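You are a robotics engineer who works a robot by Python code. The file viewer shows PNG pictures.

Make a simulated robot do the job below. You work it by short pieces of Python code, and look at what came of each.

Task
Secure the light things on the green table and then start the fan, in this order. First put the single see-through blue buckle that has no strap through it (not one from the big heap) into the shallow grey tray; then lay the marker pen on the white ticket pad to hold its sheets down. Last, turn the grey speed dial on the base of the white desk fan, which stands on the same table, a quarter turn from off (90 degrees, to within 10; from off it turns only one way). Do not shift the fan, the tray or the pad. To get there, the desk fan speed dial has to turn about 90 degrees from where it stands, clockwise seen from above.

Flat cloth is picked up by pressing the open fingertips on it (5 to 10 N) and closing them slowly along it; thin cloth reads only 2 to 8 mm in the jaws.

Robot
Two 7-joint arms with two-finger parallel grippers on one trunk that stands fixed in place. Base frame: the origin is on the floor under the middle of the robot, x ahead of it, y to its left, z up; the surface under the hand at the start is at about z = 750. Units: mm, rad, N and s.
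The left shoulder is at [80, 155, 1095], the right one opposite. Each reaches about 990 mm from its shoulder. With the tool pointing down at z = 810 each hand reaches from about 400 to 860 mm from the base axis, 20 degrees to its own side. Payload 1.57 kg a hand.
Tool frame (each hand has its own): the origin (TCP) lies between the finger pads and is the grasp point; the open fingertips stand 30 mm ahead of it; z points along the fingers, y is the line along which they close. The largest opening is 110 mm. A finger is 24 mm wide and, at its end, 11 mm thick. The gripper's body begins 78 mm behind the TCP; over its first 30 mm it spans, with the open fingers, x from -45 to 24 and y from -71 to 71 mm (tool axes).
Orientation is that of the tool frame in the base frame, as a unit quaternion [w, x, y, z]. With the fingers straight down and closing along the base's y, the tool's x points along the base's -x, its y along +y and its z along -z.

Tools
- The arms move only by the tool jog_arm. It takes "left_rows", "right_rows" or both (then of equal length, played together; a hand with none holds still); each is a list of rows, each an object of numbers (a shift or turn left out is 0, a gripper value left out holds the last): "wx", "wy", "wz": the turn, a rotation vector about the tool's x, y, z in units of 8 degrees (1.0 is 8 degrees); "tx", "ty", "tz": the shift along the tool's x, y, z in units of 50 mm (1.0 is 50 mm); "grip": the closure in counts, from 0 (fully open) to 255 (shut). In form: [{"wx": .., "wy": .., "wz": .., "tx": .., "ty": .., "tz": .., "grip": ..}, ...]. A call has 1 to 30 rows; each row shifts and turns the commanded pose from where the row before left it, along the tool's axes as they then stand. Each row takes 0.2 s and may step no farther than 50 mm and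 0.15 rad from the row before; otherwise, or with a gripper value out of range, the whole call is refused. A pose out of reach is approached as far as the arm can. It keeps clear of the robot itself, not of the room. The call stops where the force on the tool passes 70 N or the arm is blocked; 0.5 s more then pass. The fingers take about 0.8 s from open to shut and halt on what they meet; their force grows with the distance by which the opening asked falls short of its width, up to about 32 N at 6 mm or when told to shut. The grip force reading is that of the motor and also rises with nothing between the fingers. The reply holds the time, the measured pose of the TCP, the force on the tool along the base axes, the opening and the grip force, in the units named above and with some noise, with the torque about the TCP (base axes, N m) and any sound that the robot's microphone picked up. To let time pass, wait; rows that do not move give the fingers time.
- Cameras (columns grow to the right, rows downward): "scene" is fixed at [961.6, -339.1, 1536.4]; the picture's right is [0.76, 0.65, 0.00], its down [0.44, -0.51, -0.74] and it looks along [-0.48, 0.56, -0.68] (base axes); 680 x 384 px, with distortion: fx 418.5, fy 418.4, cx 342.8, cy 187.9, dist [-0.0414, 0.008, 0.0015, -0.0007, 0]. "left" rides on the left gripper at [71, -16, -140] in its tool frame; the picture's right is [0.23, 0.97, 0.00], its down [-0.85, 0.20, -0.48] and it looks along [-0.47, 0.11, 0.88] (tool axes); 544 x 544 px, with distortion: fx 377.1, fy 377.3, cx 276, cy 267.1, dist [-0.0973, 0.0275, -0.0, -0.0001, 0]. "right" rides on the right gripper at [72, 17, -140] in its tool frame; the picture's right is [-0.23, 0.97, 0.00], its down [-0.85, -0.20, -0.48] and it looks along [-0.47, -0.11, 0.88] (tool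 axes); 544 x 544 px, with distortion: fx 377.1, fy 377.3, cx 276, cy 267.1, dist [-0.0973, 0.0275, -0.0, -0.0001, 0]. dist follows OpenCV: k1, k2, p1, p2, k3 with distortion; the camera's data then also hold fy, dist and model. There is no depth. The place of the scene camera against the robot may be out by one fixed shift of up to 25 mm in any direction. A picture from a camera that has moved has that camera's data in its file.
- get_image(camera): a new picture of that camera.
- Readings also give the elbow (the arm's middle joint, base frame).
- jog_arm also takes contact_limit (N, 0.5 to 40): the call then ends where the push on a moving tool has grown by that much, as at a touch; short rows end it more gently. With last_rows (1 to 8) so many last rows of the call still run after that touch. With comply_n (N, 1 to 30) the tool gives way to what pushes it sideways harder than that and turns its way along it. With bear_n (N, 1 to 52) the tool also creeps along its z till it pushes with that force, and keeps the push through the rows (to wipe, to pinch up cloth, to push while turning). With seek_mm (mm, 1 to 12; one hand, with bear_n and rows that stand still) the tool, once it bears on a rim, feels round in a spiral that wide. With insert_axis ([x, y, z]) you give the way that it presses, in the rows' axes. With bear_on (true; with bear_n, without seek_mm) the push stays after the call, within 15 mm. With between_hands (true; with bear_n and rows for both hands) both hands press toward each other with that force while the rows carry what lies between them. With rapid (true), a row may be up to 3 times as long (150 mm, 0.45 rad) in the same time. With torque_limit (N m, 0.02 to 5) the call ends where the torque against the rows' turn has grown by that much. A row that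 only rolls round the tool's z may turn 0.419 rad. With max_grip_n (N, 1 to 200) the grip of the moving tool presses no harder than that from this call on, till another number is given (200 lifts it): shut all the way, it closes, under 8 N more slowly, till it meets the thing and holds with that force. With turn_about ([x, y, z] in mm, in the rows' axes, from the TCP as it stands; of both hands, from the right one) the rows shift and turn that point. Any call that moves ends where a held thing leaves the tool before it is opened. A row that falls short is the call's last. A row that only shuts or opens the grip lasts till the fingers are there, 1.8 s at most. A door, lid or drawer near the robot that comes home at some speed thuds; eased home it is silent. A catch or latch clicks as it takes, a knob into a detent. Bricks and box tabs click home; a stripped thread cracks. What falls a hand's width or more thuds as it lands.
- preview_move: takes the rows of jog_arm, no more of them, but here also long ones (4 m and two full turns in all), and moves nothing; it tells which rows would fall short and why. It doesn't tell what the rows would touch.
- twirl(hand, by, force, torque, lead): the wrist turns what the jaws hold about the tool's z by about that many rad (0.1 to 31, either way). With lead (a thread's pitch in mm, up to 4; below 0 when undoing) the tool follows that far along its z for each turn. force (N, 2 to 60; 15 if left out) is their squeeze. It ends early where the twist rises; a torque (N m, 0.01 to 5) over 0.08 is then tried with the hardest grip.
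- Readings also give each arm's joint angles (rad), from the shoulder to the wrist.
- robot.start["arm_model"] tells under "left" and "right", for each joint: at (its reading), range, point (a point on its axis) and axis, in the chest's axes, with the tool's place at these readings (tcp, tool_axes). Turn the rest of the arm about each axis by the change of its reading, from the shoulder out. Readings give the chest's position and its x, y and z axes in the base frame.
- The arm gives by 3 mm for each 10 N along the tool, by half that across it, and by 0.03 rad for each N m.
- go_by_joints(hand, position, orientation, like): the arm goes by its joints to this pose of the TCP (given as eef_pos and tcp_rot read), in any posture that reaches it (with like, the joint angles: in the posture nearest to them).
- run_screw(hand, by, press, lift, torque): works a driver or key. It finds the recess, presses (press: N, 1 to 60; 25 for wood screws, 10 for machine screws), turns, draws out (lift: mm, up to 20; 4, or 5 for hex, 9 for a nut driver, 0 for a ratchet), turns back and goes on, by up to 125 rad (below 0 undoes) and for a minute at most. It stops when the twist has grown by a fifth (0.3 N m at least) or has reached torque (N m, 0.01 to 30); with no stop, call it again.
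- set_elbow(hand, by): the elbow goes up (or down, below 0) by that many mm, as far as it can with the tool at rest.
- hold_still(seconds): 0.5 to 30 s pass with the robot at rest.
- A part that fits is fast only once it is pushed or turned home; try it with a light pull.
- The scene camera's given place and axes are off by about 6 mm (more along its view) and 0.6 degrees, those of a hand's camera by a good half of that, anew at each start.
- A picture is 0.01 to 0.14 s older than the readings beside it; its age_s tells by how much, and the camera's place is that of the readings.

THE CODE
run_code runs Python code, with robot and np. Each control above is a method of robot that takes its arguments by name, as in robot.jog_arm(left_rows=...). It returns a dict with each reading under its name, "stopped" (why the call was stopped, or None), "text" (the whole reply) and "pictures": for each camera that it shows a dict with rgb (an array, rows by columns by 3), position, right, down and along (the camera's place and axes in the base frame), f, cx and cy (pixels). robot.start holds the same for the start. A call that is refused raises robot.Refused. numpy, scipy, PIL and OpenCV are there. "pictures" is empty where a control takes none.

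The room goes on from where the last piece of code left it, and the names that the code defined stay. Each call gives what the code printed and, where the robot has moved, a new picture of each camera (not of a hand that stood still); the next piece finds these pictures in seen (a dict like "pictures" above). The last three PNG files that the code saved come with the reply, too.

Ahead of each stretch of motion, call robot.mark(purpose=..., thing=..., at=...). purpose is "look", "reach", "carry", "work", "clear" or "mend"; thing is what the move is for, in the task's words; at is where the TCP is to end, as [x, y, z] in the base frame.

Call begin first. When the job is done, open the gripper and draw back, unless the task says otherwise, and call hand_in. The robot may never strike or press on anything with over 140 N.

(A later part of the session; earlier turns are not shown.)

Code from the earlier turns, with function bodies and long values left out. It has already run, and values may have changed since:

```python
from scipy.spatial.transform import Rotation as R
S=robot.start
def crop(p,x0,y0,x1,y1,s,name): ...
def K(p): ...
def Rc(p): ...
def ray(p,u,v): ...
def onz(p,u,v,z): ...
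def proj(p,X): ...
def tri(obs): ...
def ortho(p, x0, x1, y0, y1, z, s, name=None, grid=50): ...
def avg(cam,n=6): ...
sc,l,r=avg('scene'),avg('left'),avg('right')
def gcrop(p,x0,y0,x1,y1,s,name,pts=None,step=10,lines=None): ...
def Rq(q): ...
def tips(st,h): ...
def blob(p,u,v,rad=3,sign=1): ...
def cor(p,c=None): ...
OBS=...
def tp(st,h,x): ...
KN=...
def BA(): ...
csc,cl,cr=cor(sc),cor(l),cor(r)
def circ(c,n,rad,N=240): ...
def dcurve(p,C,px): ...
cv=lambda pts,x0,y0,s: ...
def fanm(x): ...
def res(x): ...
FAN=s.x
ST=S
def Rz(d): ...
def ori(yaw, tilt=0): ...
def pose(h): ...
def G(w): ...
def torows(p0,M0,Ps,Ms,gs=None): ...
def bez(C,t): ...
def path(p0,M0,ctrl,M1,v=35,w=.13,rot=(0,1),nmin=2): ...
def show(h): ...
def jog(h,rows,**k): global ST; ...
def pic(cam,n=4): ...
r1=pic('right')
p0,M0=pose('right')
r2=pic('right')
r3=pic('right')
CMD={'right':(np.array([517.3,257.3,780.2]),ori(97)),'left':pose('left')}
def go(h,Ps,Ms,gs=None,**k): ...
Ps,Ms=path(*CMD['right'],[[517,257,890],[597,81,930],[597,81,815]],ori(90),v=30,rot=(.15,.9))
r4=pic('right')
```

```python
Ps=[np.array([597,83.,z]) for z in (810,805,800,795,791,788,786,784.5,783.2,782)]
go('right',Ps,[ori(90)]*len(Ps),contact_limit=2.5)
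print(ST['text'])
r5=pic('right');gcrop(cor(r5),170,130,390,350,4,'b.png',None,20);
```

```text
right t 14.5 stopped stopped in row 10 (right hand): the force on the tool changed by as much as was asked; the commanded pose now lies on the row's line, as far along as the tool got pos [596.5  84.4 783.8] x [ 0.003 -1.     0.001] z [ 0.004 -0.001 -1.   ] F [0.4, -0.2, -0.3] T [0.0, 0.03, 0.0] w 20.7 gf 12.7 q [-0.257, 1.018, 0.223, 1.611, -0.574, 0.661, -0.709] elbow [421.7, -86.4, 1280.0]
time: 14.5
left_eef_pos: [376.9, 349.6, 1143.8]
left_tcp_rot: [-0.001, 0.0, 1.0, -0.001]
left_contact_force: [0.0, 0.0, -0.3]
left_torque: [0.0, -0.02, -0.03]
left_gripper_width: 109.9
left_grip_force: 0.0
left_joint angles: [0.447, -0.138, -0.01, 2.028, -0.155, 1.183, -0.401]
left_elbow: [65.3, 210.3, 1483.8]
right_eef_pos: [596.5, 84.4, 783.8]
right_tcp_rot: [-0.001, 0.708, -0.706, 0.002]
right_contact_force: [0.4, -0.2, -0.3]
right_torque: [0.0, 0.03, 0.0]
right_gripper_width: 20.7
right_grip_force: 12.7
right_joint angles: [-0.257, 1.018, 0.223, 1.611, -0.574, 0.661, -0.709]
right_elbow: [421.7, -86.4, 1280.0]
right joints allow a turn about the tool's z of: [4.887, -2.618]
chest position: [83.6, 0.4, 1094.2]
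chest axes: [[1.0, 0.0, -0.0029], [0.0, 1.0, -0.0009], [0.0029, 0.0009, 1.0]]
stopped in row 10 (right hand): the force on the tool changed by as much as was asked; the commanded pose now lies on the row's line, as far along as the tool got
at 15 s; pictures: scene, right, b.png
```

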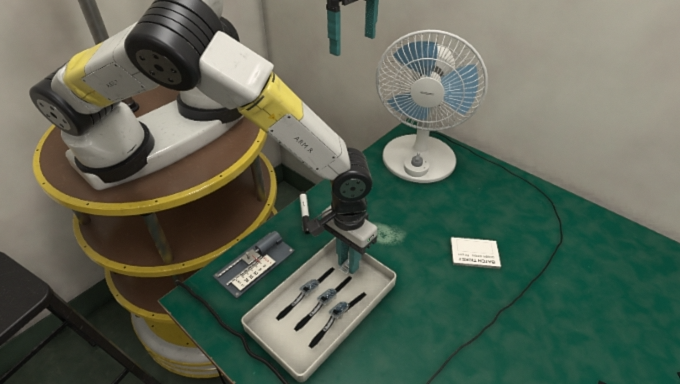

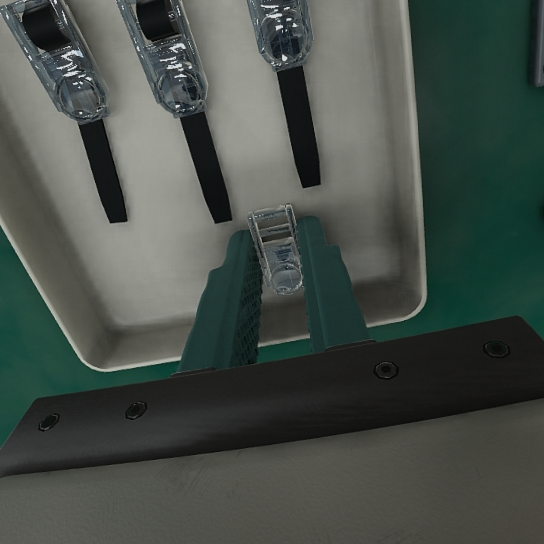

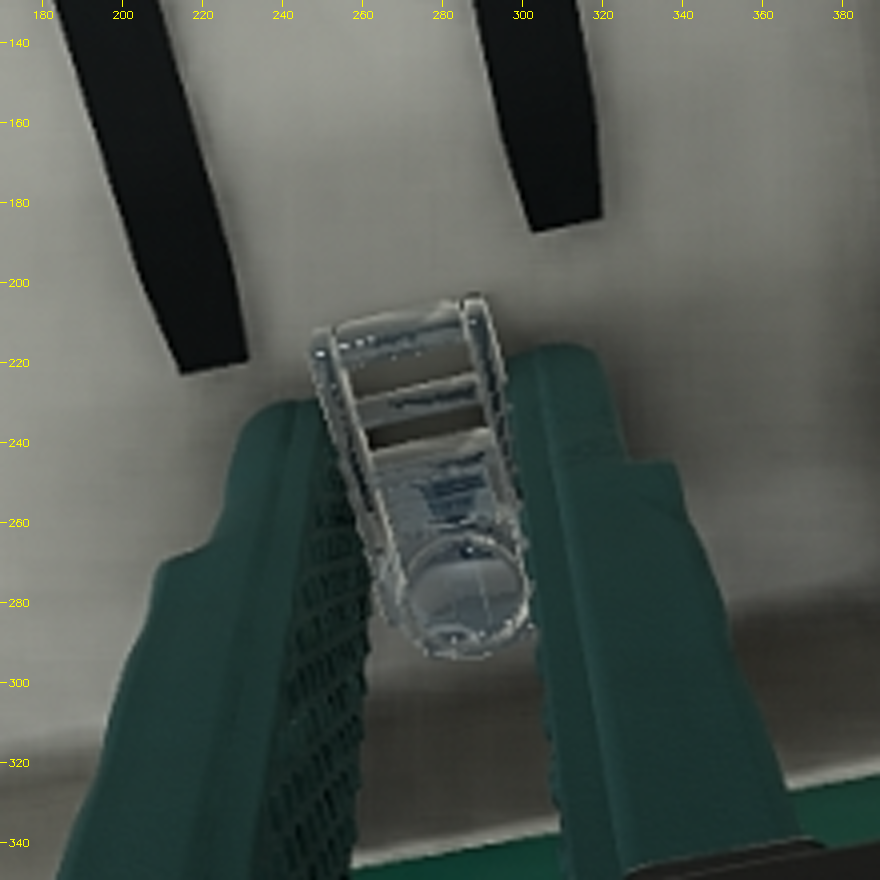

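```python
robot.mark(purpose='clear',thing='blue buckle in the shallow grey tray',at=[540,-100,960])
CMD['right']=(np.array([597,83,783.5]),ori(90))
p0,M0=CMD['right']
Ps,Ms=path(p0,M0,[[597,83,880],[597,83,940],[540,-100,960]],ori(75),v=35,rot=(.35,1))
go('right',[p0,p0]+Ps,[M0,M0]+Ms,[G(36)]*2+[None]*len(Ps))
r6=pic('right');s6=pic('scene')
gcrop(s6,230,220,410,384,5,'a.png')
AM=S['arm_model']
def fk(h,q):
    m=AM[h];M=np.eye(3);t=np.zeros(3);pts=[]
    for i in range(7):
        p=np.array(m['point'][i]);a=np.array(m['axis'][i]);a=a/np.linalg.norm(a);pts.append(M@p+t)
        Q=R.from_rotvec(a*(q[i]-m['at'][i])).as_matrix();t=t+M@(p-Q@p);M=M@Q
    C=np.array(ST['chest axes']).T;c=np.array(ST['chest position'])
    return C@(M@np.array(m['tcp'])+t)+c,C@M@np.array(m['tool_axes']).T,np.array(pts)@C.T+c
print(fk('right',ST['right_joint angles']))
```

```text
right t 18.6 stopped None pos [ 541.  -100.1  959.6] x [-0.254 -0.967 -0.002] z [ 0.002  0.001 -1.   ] F [0.1, 0.1, -0.2] T [-0.03, -0.03, 0.01] w 35.5 gf 0.0 q [0.058, 0.464, 0.267, 1.972, -0.394, 0.785, -0.841] elbow [289.4, -209.0, 1424.6]
(array([538.559, -99.521, 962.033]), array([[-0.254, -0.967,  0.004],
       [-0.967,  0.254,  0.002],
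       [-0.003, -0.003, -1.   ]]), array([[  79.502, -131.359,  947.159],
       [  79.582, -155.322, 1095.265],
       [ 132.162, -175.118, 1198.639],
       [ 288.701, -210.581, 1424.661],
       [ 388.147, -176.395, 1371.616],
       [ 537.632,  -99.99 , 1205.034],
       [ 537.847,  -99.894, 1135.034]]))
at 19 s; pictures: scene, right, a.png
```

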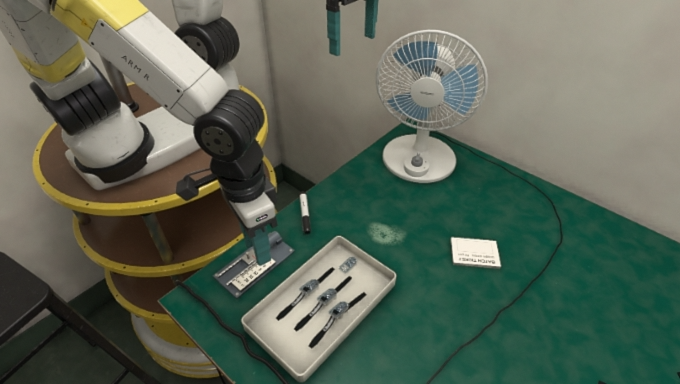

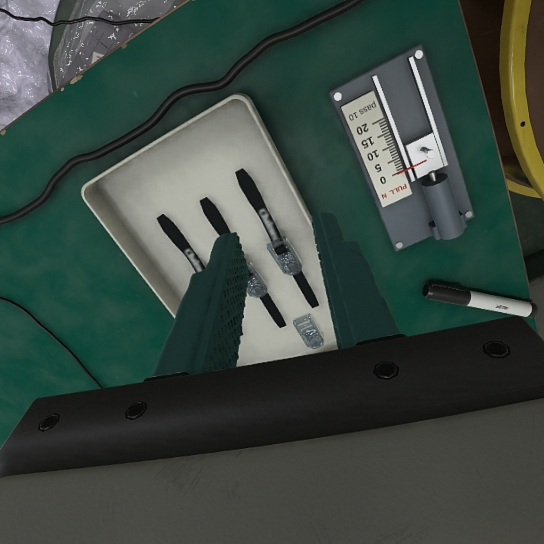

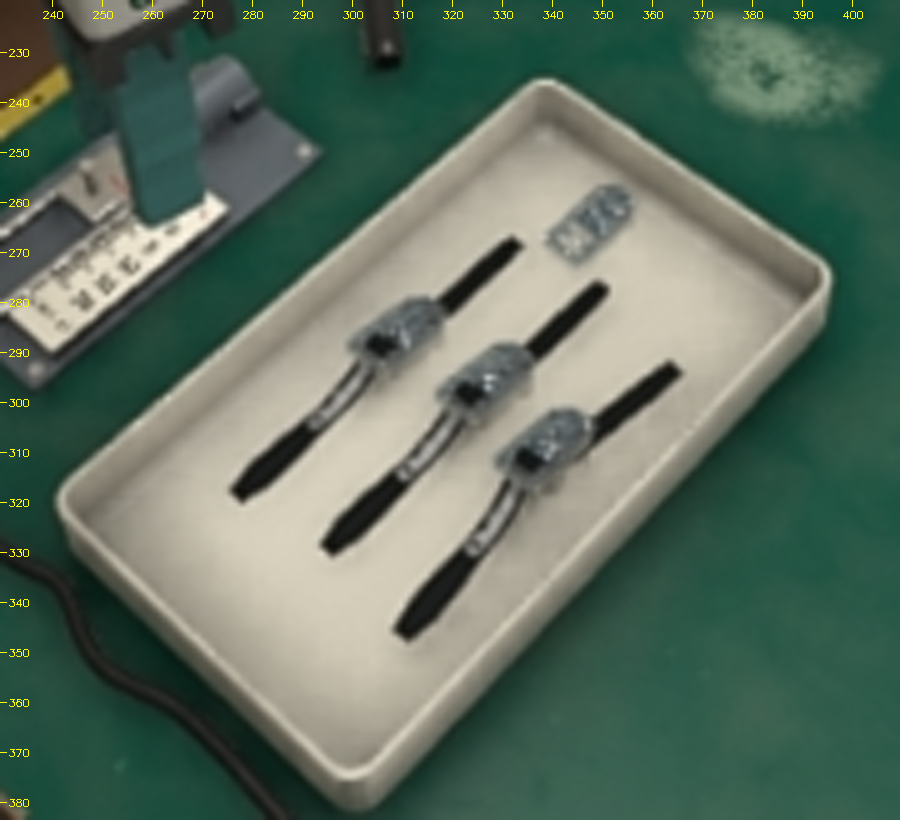

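```python
from matplotlib.path import Path as MP
```

```text
Traceback (most recent call last):
  File "code15", line 2, in <module>
    from matplotlib.path import Path as MP
ModuleNotFoundError: No module named 'matplotlib'
at 19 s; pictures: none, as the robot has not moved
```

```python
FC=FAN[:3];FN=fanm(FAN)[3]
PROF=np.array([[47,0],[47,42],[42,85],[36,108],[24,124],[7,137],[-7,137],[-30,120],[-45,70],[-150,55],[-150,0]],float)
def fand(X):
    d=X-FC;a=d@FN;rr=np.linalg.norm(d-np.outer(a,FN),axis=1);Q=np.stack([a,rr],1);best=np.full(len(X),1e9)
    for A,B in zip(PROF[:-1],PROF[1:]):
        t=np.clip((Q-A)@(B-A)/((B-A)@(B-A)),0,1);best=np.minimum(best,np.linalg.norm(Q-A-t[:,None]*(B-A),axis=1))
    ins=(a<47)&(a>-150)&(rr<np.interp(-a,-PROF[1:-1,0],PROF[1:-1,1]))
    return np.where(ins,-best,best)
def box(x,y,z,n=6): return np.array(np.meshgrid(np.linspace(*x,n),np.linspace(*y,n),np.linspace(*z,n))).reshape(3,-1).T
HB={'body':box((-26,26),(-71,71),(-140,-78)),'cam':box((24,98),(-42,10),(-172,-122)),'cab':box((-52,-24),(-22,22),(-140,-88)),'fing':box((-12,12),(-45,45),(-78,30))}
def clear(h,q):
    p,M,J=fk(h,q);o={k:fand(B@M.T+p).min() for k,B in HB.items()}
    o['wrist']=fand(np.linspace(p-M[:,2]*150,J[5],5)).min()-52
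    o['fore']=fand(np.linspace(J[4],J[5],10)).min()-55
    o['elb']=fand(np.vstack([np.linspace(J[3],J[4],4),np.linspace(J[2],J[3],8)])).min()-75
    return o
def ik(h,q,p,M):
    q=np.array(q,float);rg=np.array(AM[h]['range'])
    for it in range(30):
        a,A,_=fk(h,q);e=np.r_[(p-a)/300,R.from_matrix(M@A.T).as_rotvec()]
        if np.linalg.norm(e)<1e-3:break
        Jm=np.zeros((6,7))
        for i in range(7):
            d=q.copy();d[i]+=1e-4;b,B,_=fk(h,d);Jm[:,i]=np.r_[(b-a)/300,R.from_matrix(B@A.T).as_rotvec()]/1e-4
        q=np.clip(q+Jm.T@np.linalg.solve(Jm@Jm.T+1e-3*np.eye(6),e),rg[:,0]+.02,rg[:,1]-.02)
    return q,np.linalg.norm(e)
def sim(h,q,Ps,Ms,every=3):
    for i,(p,M) in enumerate(zip(Ps,Ms)):
        q,e=ik(h,q,p,M)
        if i%every==0 or i==len(Ps)-1:
            c=clear(h,q);ks=sorted(c,key=c.get)[:3];print(i,p.round(),'e%.3f'%e,q.round(2),'elb',fk(h,q)[2][3].round(),[(k,int(c[k])) for k in ks])
    return q
print('marker',onz(cl,146.5,85,759),onz(cl,79,150,759),onz(cor(r6),424,290,759),onz(cor(r6),536,309,759))
def tcp_for(tip,M): return np.array(tip,float)-M[:,2]*30
Mm=ori(-40,10);Mp=ori(35,10)
A1=path(*CMD['left'],[[372,190,1080],tcp_for([404,137,815],Mm)],Mm)
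q=sim('left',ST['left_joint angles'],*A1)
gm=tcp_for([412,130,753],Mm)
A2=path(gm,Mm,[gm+[0,0,130],[620,190,920],tcp_for([790,304,880],Mp),tcp_for([790,304,800],Mp)],Mp,rot=(.1,.9))
q=sim('left',q,*A2);qpad=q
DIAL=np.array([528,446,800.])
for tilt in(50,58):
  for az0 in(-18,-30):
    print('tilt',tilt,az0)
    Md=ori(az0+180,tilt)@Rz(180)
    gd=DIAL-Md[:,2]*22+[0,0,8]
    A3=path(A2[0][-1],Mp,[A2[0][-1]+[0,0,60],gd-Md[:,2]*100],Md,rot=(.1,1))
    q=sim('left',qpad,*A3,every=6)
    q=sim('left',q,*path(A3[0][-1],Md,[gd],Md),every=9)
    an=np.linspace(0,-90,13)
    q=sim('left',q,[DIAL+Rz(a)@(gd-DIAL) for a in an],[Rz(a)@Md for a in an],4)
```

```text
marker [360.4   172.967 759.   ] [464.022  85.363 759.   ] [464.587  88.576 759.   ] [355.707 175.01  759.   ]
0 [ 377.  337. 1138.] e0.001 [ 0.43 -0.14  0.    2.05 -0.15  1.16 -0.4 ] elb [  66.  211. 1485.] [('fing', 46), ('body', 101), ('cab', 124)]
3 [ 377.  260. 1086.] e0.000 [ 0.35 -0.16  0.09  2.26 -0.13  0.96 -0.39] elb [  59.  206. 1486.] [('fing', 100), ('body', 111), ('cab', 158)]
6 [ 383.  199. 1007.] e0.000 [ 0.28 -0.04  0.17  2.45 -0.15  0.64 -0.38] elb [ 103.  217. 1484.] [('body', 131), ('fing', 154), ('wrist', 169)]
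9 [392. 159. 915.] e0.013 [ 0.19  0.22  0.15  2.55 -0.39  0.27 -0.24] elb [ 202.  232. 1462.] [('body', 155), ('wrist', 179), ('fing', 187)]
12 [400. 140. 845.] e0.036 [-0.07  0.47 -0.13  2.55 -0.62 -0.03 -0.13] elb [ 292.  198. 1424.] [('body', 169), ('fore', 183), ('wrist', 185)]
0 [409. 134. 796.] e0.000 [-0.18  0.66 -0.25  2.52 -0.61 -0.19 -0.11] elb [ 347.  162. 1384.] [('fore', 185), ('body', 185), ('wrist', 188)]
3 [465. 151. 869.] e0.000 [ 0.1   0.46  0.07  2.38 -0.58  0.18  0.01] elb [ 286.  226. 1423.] [('body', 157), ('wrist', 176), ('fore', 177)]
6 [558. 187. 897.] e0.000 [ 0.14  0.51  0.08  2.09 -0.42  0.39  0.13] elb [ 303.  234. 1410.] [('body', 147), ('wrist', 168), ('fore', 169)]
9 [653. 229. 901.] e0.000 [ 0.11  0.66  0.    1.74 -0.32  0.57  0.32] elb [ 350.  230. 1372.] [('body', 152), ('fore', 169), ('wrist', 174)]
12 [743. 276. 881.] e0.000 [ 0.1   0.9  -0.08  1.3  -0.23  0.77  0.52] elb [ 408.  226. 1301.] [('elb', 161), ('fore', 166), ('body', 166)]
15 [786. 301. 830.] e0.001 [ 0.14  1.1  -0.09  1.03 -0.2   0.84  0.55] elb [ 443.  232. 1228.] [('elb', 125), ('fore', 144), ('body', 175)]
tilt 50 -18
0 [783. 303. 843.] e0.001 [ 0.14  1.07 -0.09  1.04 -0.2   0.85  0.54] elb [ 439.  233. 1238.] [('elb', 128), ('fore', 146), ('body', 171)]
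6 [698. 361. 883.] e0.000 [ 0.25  1.26 -0.02  0.54 -0.29  1.66 -0.05] elb [ 453.  263. 1163.] [('elb', 77), ('body', 98), ('fore', 101)]
12 [617. 417. 886.] e0.125 [ 0.25  1.49 -0.34  0.23 -0.35  1.99 -0.71] elb [ 458.  262. 1072.] [('fing', 56), ('elb', 61), ('cam', 67)]
0 [608. 420. 879.] e0.000 [ 0.22  1.4  -0.33  0.46 -0.34  1.96 -0.66] elb [ 460.  258. 1109.] [('fing', 39), ('body', 56), ('cam', 63)]
4 [544. 441. 822.] e0.001 [ 0.22  1.25 -0.34  0.97 -0.34  1.6  -0.57] elb [ 452.  262. 1167.] [('cam', 12), ('body', 23), ('fing', 39)]
0 [544. 441. 822.] e0.001 [ 0.22  1.25 -0.34  0.97 -0.34  1.6  -0.57] elb [ 452.  262. 1167.] [('cam', 12), ('body', 23), ('fing', 39)]
4 [539. 433. 822.] e0.000 [ 0.03  1.1  -0.37  1.42 -0.62  1.18 -0.67] elb [ 445.  204. 1235.] [('cam', 27), ('body', 50), ('fing', 55)]
8 [532. 430. 822.] e0.000 [-0.15  1.   -0.5   1.83 -1.04  0.73 -0.57] elb [ 427.  149. 1282.] [('cam', 22), ('body', 51), ('fing', 55)]
12 [523. 430. 822.] e0.000 [-0.33  1.02 -0.74  2.17 -2.19  0.44  0.27] elb [ 418.   97. 1288.] [('cam', -7), ('body', 25), ('fing', 40)]
tilt 50 -30
0 [783. 302. 843.] e0.001 [ 0.14  1.07 -0.09  1.04 -0.2   0.85  0.54] elb [ 439.  233. 1238.] [('elb', 128), ('fore', 146), ('body', 171)]
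6 [702. 347. 882.] e0.000 [ 0.21  1.18 -0.03  0.72 -0.32  1.52 -0.04] elb [ 448.  253. 1196.] [('elb', 99), ('body', 113), ('fore', 121)]
12 [615. 396. 887.] e0.000 [ 0.19  1.23 -0.1   0.8  -0.58  1.77 -0.59] elb [ 454.  245. 1178.] [('fing', 53), ('body', 81), ('cam', 88)]
13 [609. 399. 886.] e0.001 [ 0.19  1.22 -0.1   0.82 -0.6   1.76 -0.62] elb [ 454.  244. 1179.] [('fing', 48), ('body', 80), ('cam', 86)]
0 [601. 404. 879.] e0.000 [ 0.19  1.21 -0.11  0.88 -0.6   1.73 -0.6 ] elb [ 452.  247. 1184.] [('fing', 46), ('body', 73), ('cam', 78)]
4 [543. 438. 822.] e0.001 [ 0.25  1.16 -0.12  1.15 -0.63  1.49 -0.52] elb [ 442.  272. 1198.] [('cam', 19), ('body', 35), ('fing', 46)]
0 [543. 438. 822.] e0.001 [ 0.25  1.16 -0.12  1.15 -0.63  1.49 -0.52] elb [ 442.  272. 1198.] [('cam', 19), ('body', 35), ('fing', 46)]
4 [536. 431. 822.] e0.000 [ 0.12  1.01 -0.16  1.59 -0.96  1.12 -0.54] elb [ 428.  232. 1262.] [('cam', 31), ('body', 57), ('fing', 58)]
8 [528. 429. 822.] e0.000 [-0.01  0.9  -0.29  1.98 -1.51  0.78 -0.33] elb [ 411.  198. 1305.] [('cam', 11), ('body', 42), ('fing', 50)]
12 [520. 431. 822.] e0.000 [ 0.06  0.84 -0.35  2.27 -2.44  0.79  0.09] elb [ 393.  223. 1324.] [('cam', -20), ('body', 16), ('wrist', 27)]
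tilt 58 -18
0 [784. 303. 843.] e0.000 [ 0.14  1.07 -0.09  1.04 -0.2   0.85  0.54] elb [ 439.  233. 1238.] [('elb', 128), ('fore', 146), ('body', 171)]
6 [710. 355. 876.] e0.017 [ 0.24  1.47 -0.04  0.12 -0.28  1.89 -0.06] elb [ 462.  250. 1080.] [('elb', 74), ('fore', 101), ('body', 110)]
12 [632. 410. 873.] e0.131 [ 0.25  1.81 -0.05  0.05 -0.72  1.99 -0.84] elb [438. 228. 950.] [('elb', 90), ('cam', 107), ('fore', 114)]
13 [626. 414. 873.] e0.189 [ 0.27  1.56 -0.02  0.19 -0.7   1.99 -0.68] elb [ 458.  252. 1045.] [('elb', 66), ('fing', 79), ('cam', 79)]
0 [617. 417. 866.] e0.595 [ 0.26  1.48 -0.07  0.37 -0.65  1.99 -0.65] elb [ 460.  255. 1075.] [('fing', 61), ('elb', 67), ('body', 79)]
4 [546. 440. 820.] e1.267 [ 2.23 -1.45  1.82  1.43  0.49  1.5  -1.21] elb [ 349. -121. 1180.] [('fing', 256), ('cam', 305), ('body', 307)]
0 [546. 440. 820.] e1.267 [ 2.23 -1.45  1.82  1.43  0.49  1.5  -1.21] elb [ 349. -121. 1180.] [('fing', 256), ('cam', 305), ('body', 307)]
4 [540. 432. 820.] e0.930 [ 2.23 -1.45  1.88  1.59  0.36  1.08 -1.36] elb [ 348. -122. 1178.] [('fing', 212), ('cam', 254), ('body', 271)]
8 [532. 428. 820.] e0.598 [ 2.23 -1.45  1.94  1.88  0.29  0.49 -1.54] elb [ 348. -123. 1175.] [('fing', 135), ('cam', 166), ('body', 174)]
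12 [522. 428. 820.] e0.478 [ 2.23 -1.45  2.01  2.22  0.06 -0.25 -1.56] elb [ 347. -124. 1173.] [('fing', 105), ('body', 107), ('cam', 108)]
tilt 58 -30
0 [783. 302. 843.] e0.000 [ 0.14  1.07 -0.09  1.04 -0.2   0.85  0.54] elb [ 439.  233. 1238.] [('elb', 128), ('fore', 146), ('body', 171)]
6 [712. 342. 875.] e0.000 [ 0.2   1.28 -0.04  0.53 -0.31  1.63 -0.01] elb [ 458.  245. 1158.] [('elb', 96), ('fore', 122), ('body', 125)]
12 [633. 386. 874.] e0.022 [ 0.17  1.48 -0.27  0.34 -0.47  1.99 -0.66] elb [ 466.  229. 1081.] [('fing', 75), ('elb', 97), ('body', 107)]
14 [618. 394. 873.] e0.001 [ 0.14  1.44 -0.29  0.51 -0.53  1.95 -0.74] elb [ 468.  221. 1101.] [('fing', 61), ('body', 103), ('elb', 107)]
0 [609. 399. 866.] e0.000 [ 0.13  1.4  -0.29  0.62 -0.52  1.89 -0.71] elb [ 467.  222. 1116.] [('fing', 58), ('body', 95), ('cam', 105)]
4 [544. 437. 820.] e0.001 [ 0.16  1.28 -0.3   1.02 -0.54  1.6  -0.6 ] elb [ 459.  240. 1159.] [('cam', 40), ('body', 49), ('fing', 53)]
0 [544. 437. 820.] e0.001 [ 0.16  1.28 -0.3   1.02 -0.54  1.6  -0.6 ] elb [ 459.  240. 1159.] [('cam', 40), ('body', 49), ('fing', 53)]
4 [537. 430. 820.] e0.000 [-0.03  1.12 -0.35  1.53 -0.86  1.14 -0.57] elb [ 448.  181. 1232.] [('cam', 54), ('fing', 61), ('body', 71)]
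8 [528. 427. 820.] e0.000 [-0.24  1.05 -0.54  1.96 -1.42  0.72 -0.26] elb [ 432.  118. 1269.] [('cam', 33), ('fing', 56), ('body', 56)]
12 [519. 430. 820.] e0.000 [-0.21  1.03 -0.61  2.29 -2.49  0.83  0.41] elb [ 429.  131. 1277.] [('cam', -4), ('body', 30), ('fing', 42)]
at 19 s; pictures: none, as the robot has not moved
```

```python
def edges(B,n=15):
    o=[]
    for i in range(8):
        for j in(1,2,4):
            if not i&j:o+=list(np.linspace(B[i],B[i|j],n))
    return np.array(o)
def cambox(h,n=2,hw=22,d=26):
    s=1 if h=='right' else -1
    A=np.array([[-.23*s,.97,0],[-.85,-.2*s,-.48],[-.47,-.11*s,.88]])
    return box((-hw,hw),(-hw,hw),(-d,0),n)@A+[71.5,16.5*s,-140]
p,M=pose('right')
E=np.vstack([edges(cambox('right')),edges(box((-26,26),(-71,71),(-140,-78),2),30),edges(box((-52,-24),(-22,22),(-140,-88),2))])@M.T+p
gcrop(cor(s6),160,110,310,275,6,'a.png',np.vstack([E,tips(ST,'right')]))
Mm=ori(-39.5,3);Mp=ori(35,3)
A1=path(*CMD['left'],[[378,180,1080],tcp_for([411,131,812],Mm)],Mm)
q=sim('left',ST['left_joint angles'],*A1,every=6)
gm=tcp_for([412,130,752],Mm)
A2=path(gm,Mm,[gm+[0,0,130],[620,190,920],tcp_for([790,304,880],Mp),tcp_for([790,304,762],Mp)],Mp,rot=(.1,.9))
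q=sim('left',q,*A2,every=6)
print(robot.preview_move(left_rows=torows(*CMD['left'],A1[0][::2]+[A1[0][-1],gm]+A2[0][::2]+[A2[0][-1]],A1[1][::2]+[Mm,Mm]+A2[1][::2]+[Mp]))['text'])
```

```text
0 [ 377.  337. 1139.] e0.001 [ 0.43 -0.13  0.    2.05 -0.15  1.16 -0.39] elb [  67.  211. 1485.] [('fing', 46), ('body', 101), ('cab', 124)]
6 [ 389.  192. 1008.] e0.000 [ 0.26  0.01  0.21  2.4  -0.22  0.72 -0.26] elb [ 121.  220. 1482.] [('body', 138), ('fing', 160), ('wrist', 177)]
12 [410. 132. 842.] e0.000 [-0.04  0.51 -0.    2.47 -0.77  0.18  0.11] elb [ 304.  197. 1416.] [('body', 187), ('wrist', 206), ('fore', 206)]
0 [412. 131. 795.] e0.000 [-0.2   0.67 -0.2   2.45 -0.87  0.    0.22] elb [ 348.  154. 1384.] [('body', 195), ('fore', 202), ('wrist', 205)]
6 [556. 184. 895.] e0.000 [ 0.24  0.56  0.24  2.   -0.5   0.59  0.17] elb [ 316.  253. 1395.] [('body', 157), ('fore', 177), ('wrist', 179)]
12 [736. 272. 873.] e0.000 [ 0.22  0.95  0.11  1.2  -0.33  0.94  0.46] elb [ 414.  256. 1278.] [('elb', 130), ('fore', 145), ('body', 164)]
16 [789. 303. 792.] e0.001 [ 0.24  1.26  0.08  0.77 -0.29  1.04  0.53] elb [ 455.  254. 1162.] [('elb', 87), ('fore', 112), ('body', 180)]
every row is in reach
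at 19 s; pictures: scene, a.png
```

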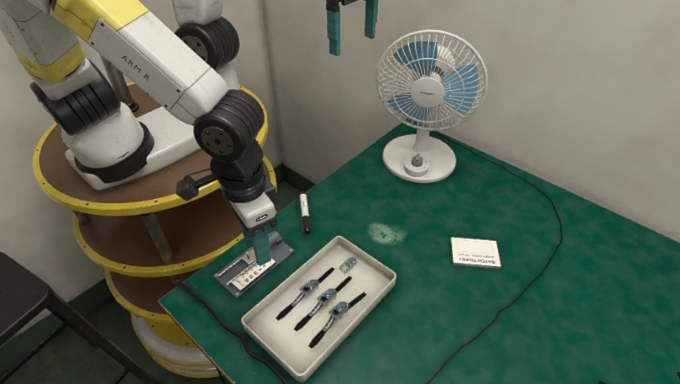

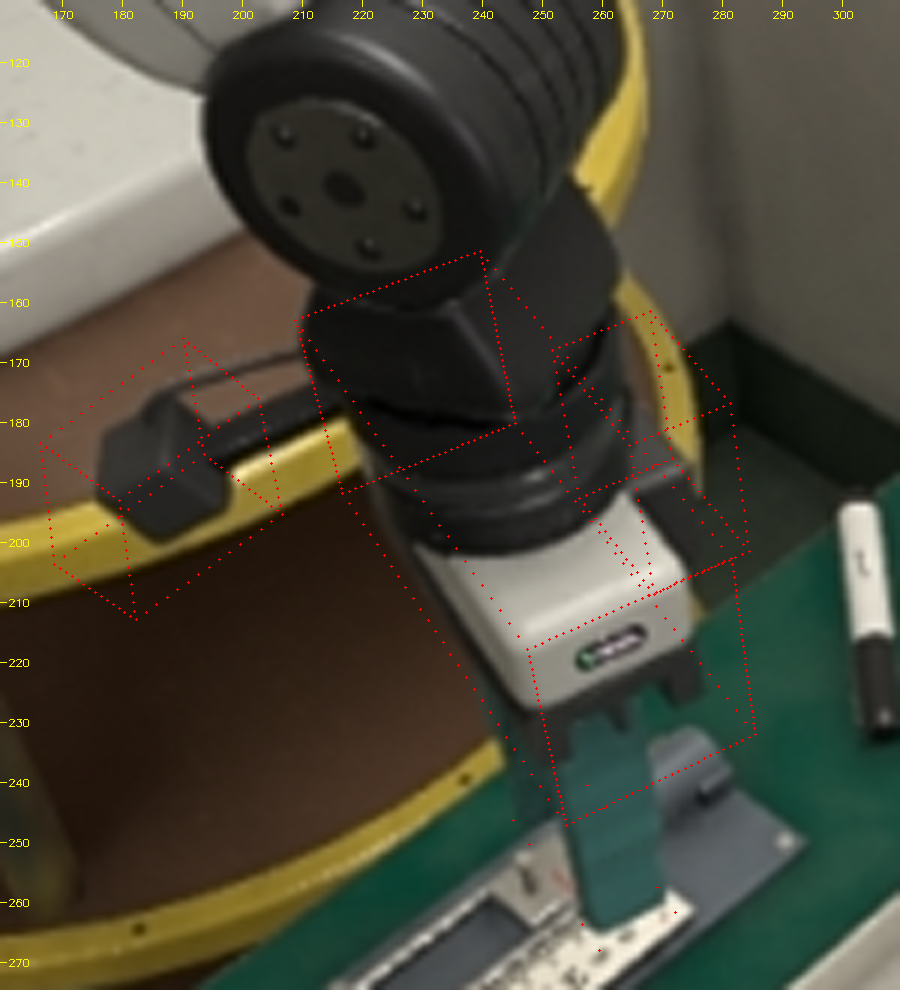

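```python
HB['cam']=cambox('left',5,15,26)
robot.mark(purpose='reach',thing='marker pen',at=[float(x) for x in gm])
go('left',*A1,[G(x) for x in np.linspace(105,45,len(A1[0]))])
l2=pic('left')
ortho(cor(l2),335,485,55,205,759,6,'a.png',10)
gcrop(cor(l2),160,90,400,330,4,'b.png',tips(ST,'left'),20);
```

```text
left t 22.2 stopped None pos [409.4 132.2 844.5] x [-0.772  0.634 -0.051] z [ 0.04  -0.031 -0.999] F [-1.0, -1.0, -1.1] T [0.02, -0.01, 0.0] w 45.2 gf 0.1 q [-0.072, 0.497, -0.026, 2.477, -0.744, 0.178, 0.091] elbow [299.2, 190.6, 1418.9]
at 22 s; pictures: scene, left, a.png, b.png
```

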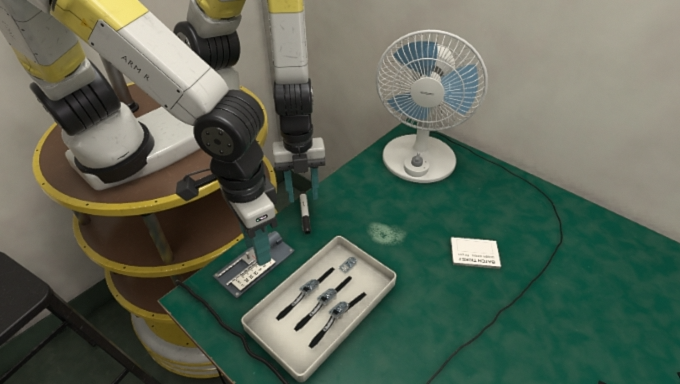

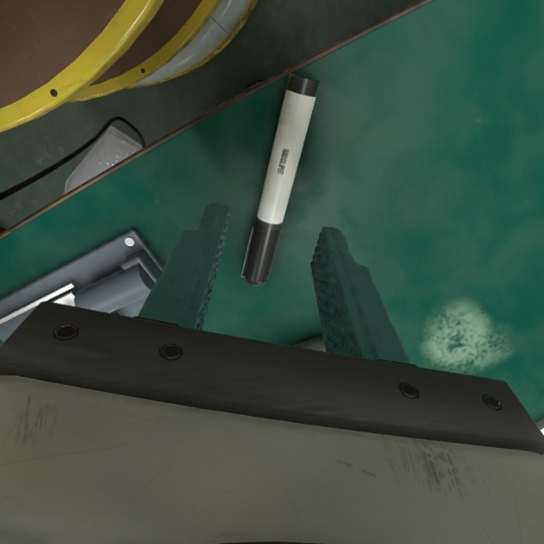

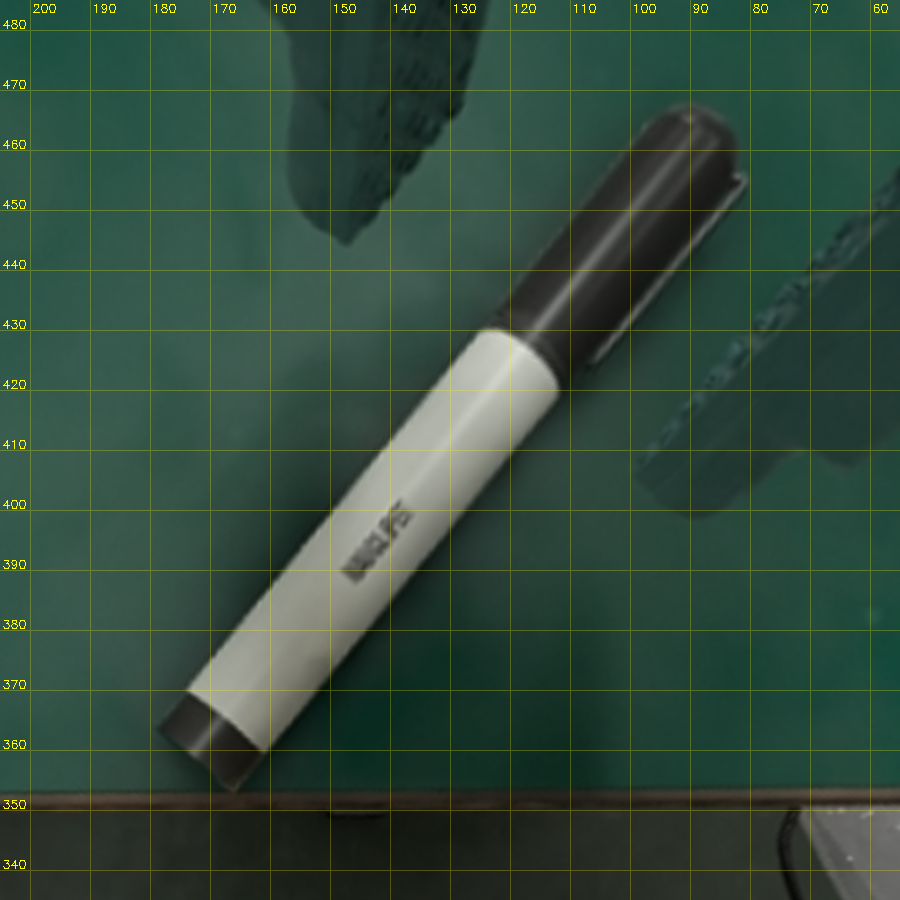

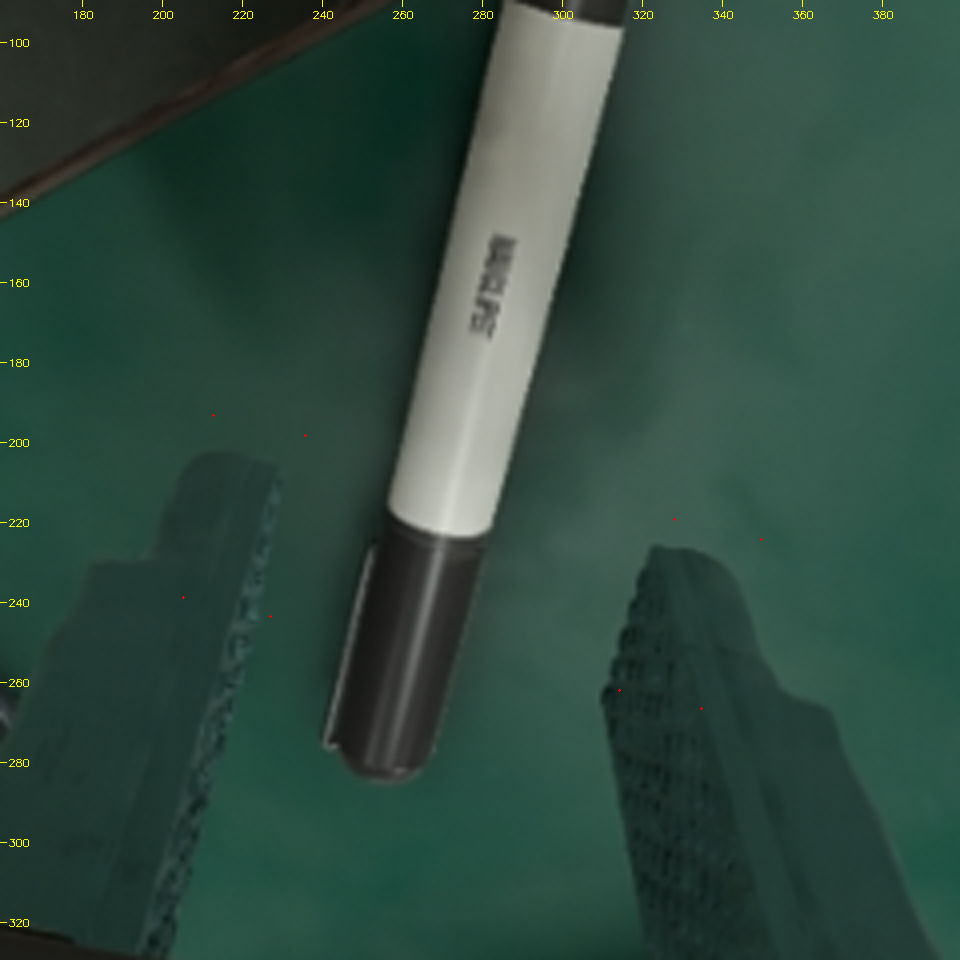

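```python
OBS['B']+=[(l2,*blob(l2,130,241,6)),(r6,*blob(r6,468,216,5))]
OBS['A']+=[(r6,*blob(r6,398,246,5)),(r4,*blob(r4,510,74,9))]
OBS['C']+=[(r6,*blob(r6,337,96,5))];OBS['D']+=[(r6,*blob(r6,418,54,5))]
OBS['s1']+=[(r4,307,176),(r5,311.5,185.5)];OBS['s2']+=[(r4,230.5,207.5),(r5,223,221)];OBS['s3']+=[(r4,139.5,207.5)]
OBS['logo']=[(l2,282.5,161),(l,119.5,108),(r,369.5,7)]
OBS['buckle']+=[(r1,281,205)]
KN+=[(l2,228.5,206,tp(ST,'left',[11.5,-23,30])),(l2,322.5,225.5,tp(ST,'left',[11.5,23,30])),(l2,309.5,263,tp(ST,'left',[-11.5,22.6,30])),
     (l,162,191.5,tp(S,'left',[11.5,-55.4,30])),(l,383,239.5,tp(S,'left',[11.5,55.4,30]))]
Mr2=ori(97);pr2=np.array([517.6,258.3,782.3])
KN+=[(r2,233,232.5,pr2+Mr2@[11.5,-19,30]),(r2,312.5,216,pr2+Mr2@[11.5,19,30])]
ZP={'tc':(749.5,1),'tc2':(749.5,1),'buckle':(754,2),'logo':(766,1),'s1':(753.5,1),'s2':(753.5,1),'s3':(753.5,1)}
PT=BA()
ortho(cor(l2),335,485,55,205,758,6,'a.png',10);
```

```text
scene [-12.807  20.239   3.724  -2.532  -0.352 -10.196]
left [ 0.764 -3.209 -4.264 -4.172  4.905 -1.458]
right [-1.356 -3.354 -2.378 12.842  1.057 -7.436]
A [469.3  28.6 757.8] [0.1, 0.3, 0.2, 1.3, 0.7]
B [397.   27.8 757.1] [0.1, 0.4, 0.5, 0.7]
C [ 470.1 -127.8  756.9] [0.2, 0.2, 0.2]
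D [ 396.9 -128.   755.9] [0.5, 0.2, 0.3]
tc [ 353.2 -247.2  749.6] [0.3, 0.2]
s1 [575.5  58.9 754.3] [0.3, 0.5, 0.5, 0.9, 0.5]
s2 [620.   66.9 753.8] [0.6, 0.4, 0.7, 0.4]
s3 [670.1  55.5 753.8] [0.4, 0.7, 0.3]
s1m [ 575.2 -110.4  754.6] [0.3, 0.2]
s3m [ 666.4 -108.1  755. ] [0.6, 0.4]
buckle [517.4 258.4 754.5] [0.2, 0.2, 0.8, 0.4]
pad1 [726.2 306.8 758.4] [0.9, 1.9, 0.7]
pad2 [815.  369.6 755.1] [1.1, 0.7]
tc2 [348.2 663.7 749.2] [0.7, 3.5]
logo [391.8 146.4 765.6] [0.2, 0.0, 0.4]
[array([-0.1, -1.1]), array([-0.6, -0.6]), array([-0.3,  0.8]), array([-0.7,  1.2]), array([ 2.2, -1.6]), array([ 0.7, -0.5]), array([0.1, 2. ]), array([-1.5,  0. ]), array([-1.1,  0.3]), array([1.6, 0.6]), array([-0.2,  0.8])]
at 22 s; pictures: a.png
```

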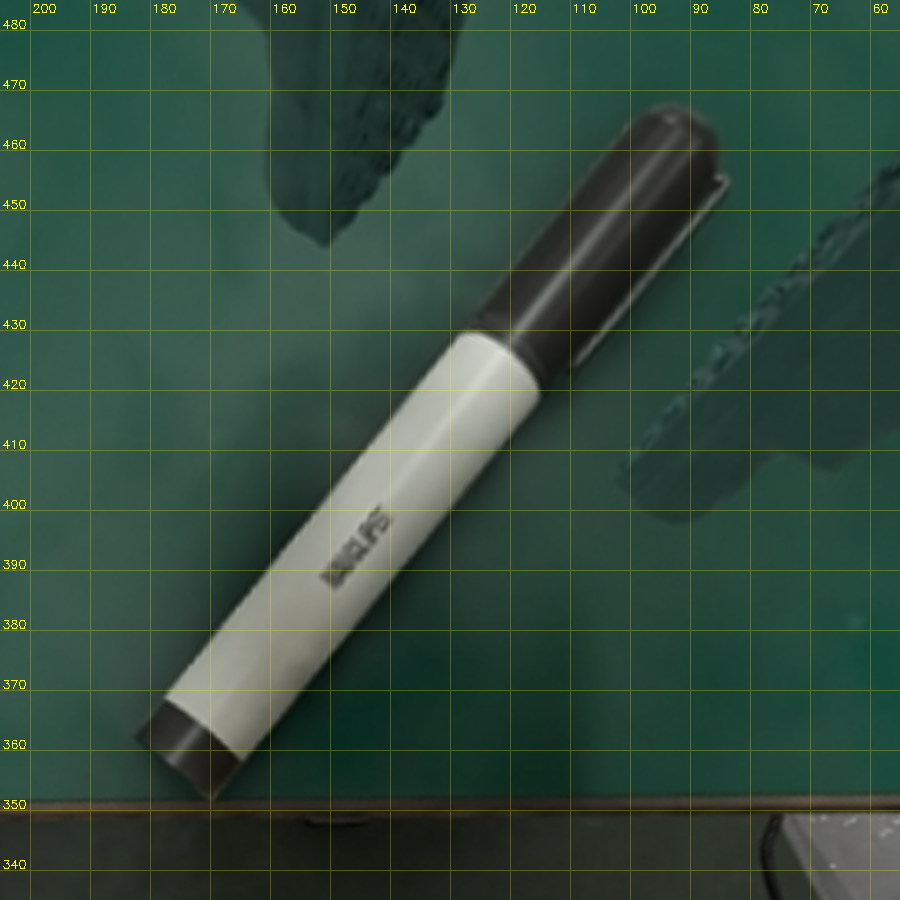

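```python
gm=tcp_for([408.7,133.3,751.5],Mm)
robot.mark(purpose='reach',thing='marker pen',at=[float(x) for x in gm])
Ps,Ms=path(*CMD['left'],[gm+[0,0,4]],Mm,v=16)
Ps+=[gm+[0,0,1.5],gm];Ms+=[Mm]*2
go('left',Ps,Ms,[G(x) for x in np.linspace(42,34,len(Ps))])
l3=pic('left');ortho(cor(l3),335,485,55,205,758,6,'a.png',10)
if not ST['stopped'] and np.linalg.norm(ST['left_contact_force'])<4 and ST['left_eef_pos'][2]<784.5:
    jog('left',[dict(grip=255),dict(grip=255)],max_grip_n=16)
```

```text
left t 24.2 stopped None pos [407.3 132.6 781. ] x [-0.772  0.634 -0.051] z [ 0.04  -0.031 -0.999] F [0.4, -1.2, -0.7] T [0.0, 0.01, 0.0] w 35.1 gf 0.2 q [-0.265, 0.712, -0.281, 2.464, -0.777, -0.075, 0.14] elbow [358.4, 134.9, 1375.0]
left t 26.0 stopped None pos [407.1 132.9 781.3] x [-0.772  0.634 -0.05 ] z [ 0.037 -0.034 -0.999] F [0.0, -0.1, -0.2] T [0.04, 0.02, 0.01] w 16.0 gf 14.2 q [-0.257, 0.709, -0.272, 2.463, -0.78, -0.065, 0.14] elbow [357.5, 140.4, 1374.5]
at 26 s; pictures: scene, left, a.png
```

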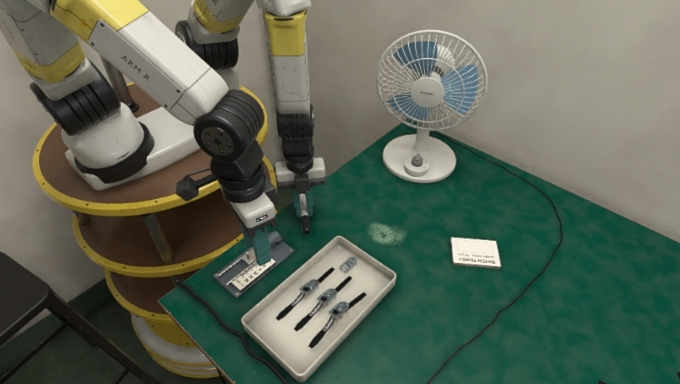

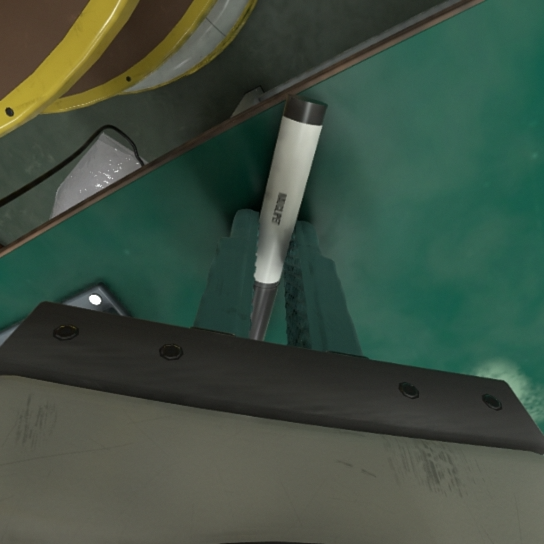

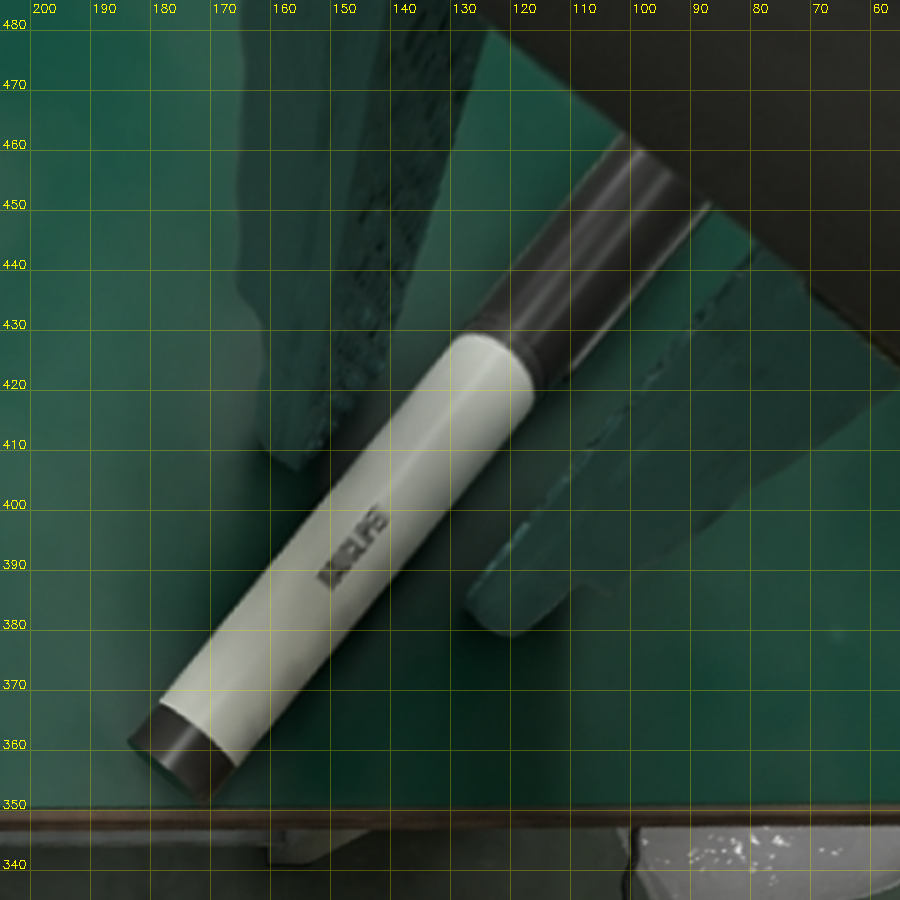

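```python
csc,cl,cr=cor(sc),cor(l),cor(r)
padc=np.array([onz(csc,u,v,758) for u,v in cv([(130,145),(677,190),(735,500),(163,457)],440,225,12)]);pc=padc.mean(0);print(padc,pc)
A2=path(*CMD['left'],[gm+[0,0,130],[620,190,900],tcp_for([pc[0],pc[1],860],Mp),tcp_for([pc[0],pc[1],805],Mp)],Mp,rot=(.1,.9))
q=sim('left',ST['left_joint angles'],*A2,every=2)
robot.mark(purpose='carry',thing='marker pen onto the white ticket pad',at=[float(x) for x in tcp_for([pc[0],pc[1],760],Mp)])
go('left',*A2)
l4=pic('left');ortho(cor(l4),700,880,215,395,758,5,'a.png',10);
```

```text
[[726.941 308.808 758.   ]
 [815.136 370.919 758.   ]
 [857.877 308.073 758.   ]
 [771.399 245.568 758.   ]] [792.839 308.342 758.   ]
0 [408. 135. 795.] e0.000 [-0.21  0.67 -0.22  2.46 -0.8  -0.01  0.14] elb [ 349.  152. 1384.] [('body', 192), ('fore', 199), ('wrist', 202)]
2 [438. 143. 847.] e0.000 [ 0.06  0.51  0.08  2.39 -0.73  0.26  0.11] elb [ 308.  217. 1411.] [('body', 174), ('wrist', 193), ('fore', 194)]
4 [496. 163. 875.] e0.000 [ 0.17  0.51  0.18  2.21 -0.56  0.44  0.11] elb [ 304.  238. 1409.] [('body', 160), ('wrist', 181), ('fore', 183)]
6 [558. 188. 886.] e0.000 [ 0.19  0.57  0.17  2.   -0.46  0.56  0.17] elb [ 323.  245. 1393.] [('body', 154), ('fore', 173), ('wrist', 176)]
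8 [621. 215. 889.] e0.000 [ 0.19  0.67  0.13  1.76 -0.38  0.68  0.27] elb [ 351.  247. 1367.] [('body', 153), ('fore', 166), ('wrist', 176)]
10 [682. 245. 885.] e0.000 [ 0.19  0.8   0.08  1.5  -0.32  0.8   0.38] elb [ 384.  248. 1330.] [('body', 157), ('fore', 159), ('elb', 160)]
12 [741. 277. 874.] e0.000 [ 0.19  0.96  0.04  1.17 -0.26  0.95  0.5 ] elb [ 419.  248. 1275.] [('elb', 135), ('fore', 149), ('body', 165)]
14 [788. 305. 848.] e0.000 [ 0.21  1.16  0.03  0.81 -0.23  1.09  0.5 ] elb [ 449.  251. 1201.] [('elb', 103), ('fore', 125), ('body', 172)]
15 [792. 307. 835.] e0.000 [ 0.22  1.2   0.03  0.77 -0.23  1.1   0.5 ] elb [ 452.  251. 1187.] [('elb', 98), ('fore', 121), ('body', 173)]
left t 30.4 stopped None pos [790.4 307.5 837.8] x [-0.817 -0.574 -0.053] z [ 0.042  0.032 -0.999] F [-0.1, -0.6, -0.4] T [0.01, 0.01, -0.03] w 16.0 gf 14.0 q [0.201, 1.175, -0.007, 0.812, -0.197, 1.08, 0.492] elbow [449.7, 248.2, 1200.5]
at 30 s; pictures: scene, left, a.png
```

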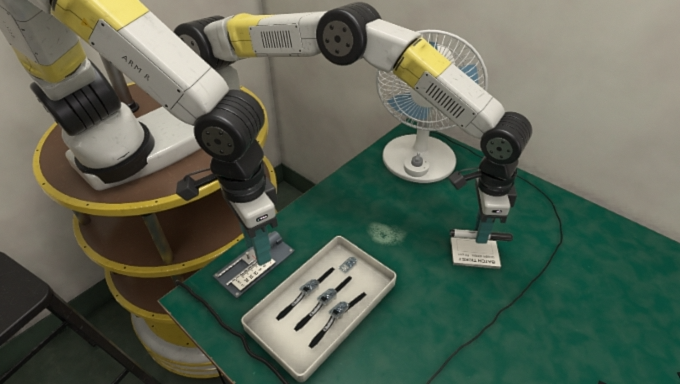

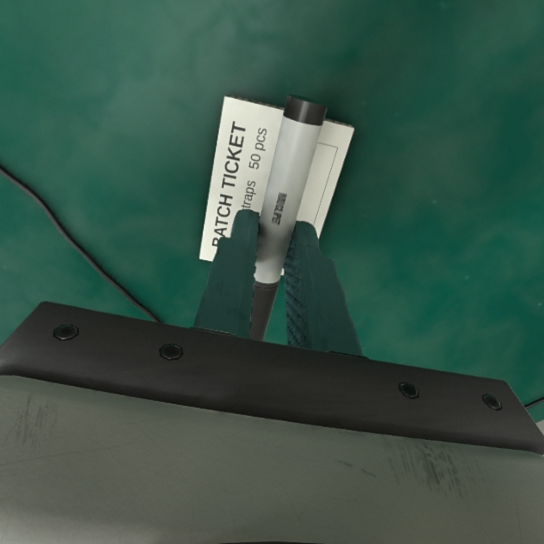

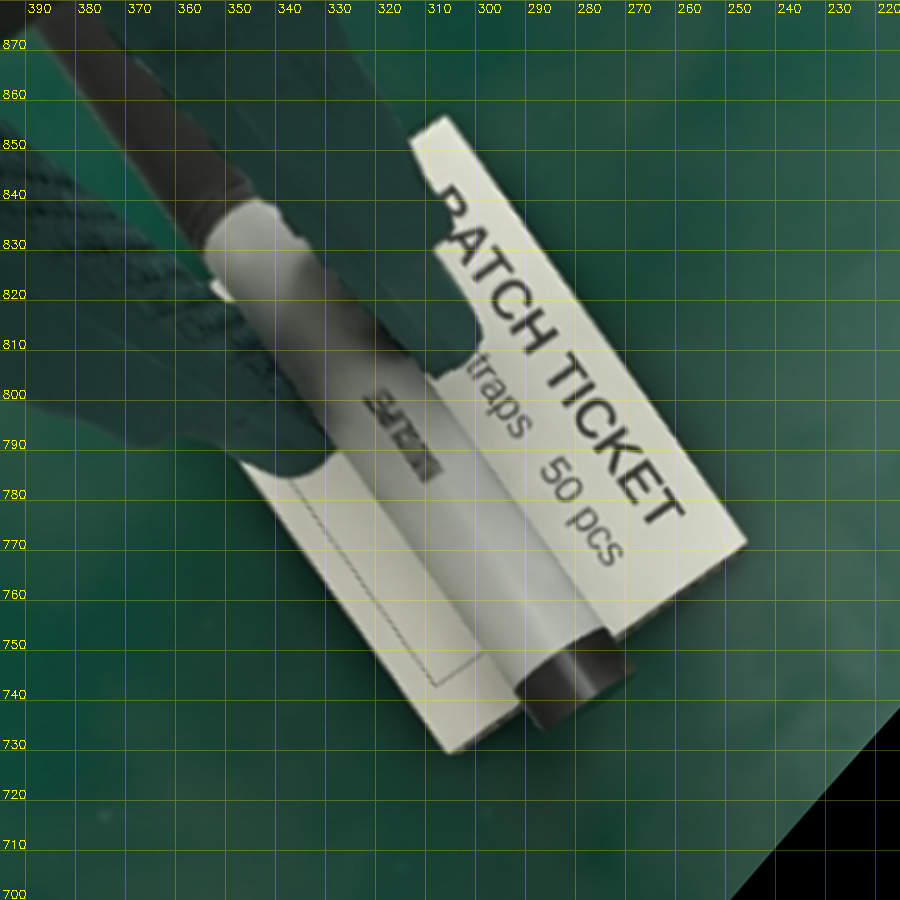

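```python
gp=tcp_for([793.5,306,759],Mp)
Ps=[np.array([gp[0],gp[1],z]) for z in (830,825,820,815,810,805,800,796,793,791,789.5,788,786.5,785,783.5)]
Ps[0][:2]=(Ps[0][:2]+CMD['left'][0][:2])/2
go('left',Ps,[Mp]*len(Ps),contact_limit=2.5)
l5=pic('left');s5=pic('scene');ortho(cor(l5),700,880,215,395,758,5,'a.png',10);gcrop(s5,430,200,530,280,9,'b.png');
```

```text
left t 33.6 stopped stopped in row 14 (left hand): the force on the tool changed by as much as was asked; the commanded pose now lies on the row's line, as far along as the tool got pos [791.  305.1 790.7] x [-0.815 -0.577 -0.05 ] z [ 0.038  0.033 -0.999] F [-0.4, -0.6, 1.5] T [-0.03, 0.05, 0.01] w 16.0 gf 13.4 q [0.206, 1.25, -0.012, 0.785, -0.195, 1.03, 0.496] elbow [453.7, 249.2, 1166.0]
at 34 s; pictures: scene, left, a.png, b.png
```

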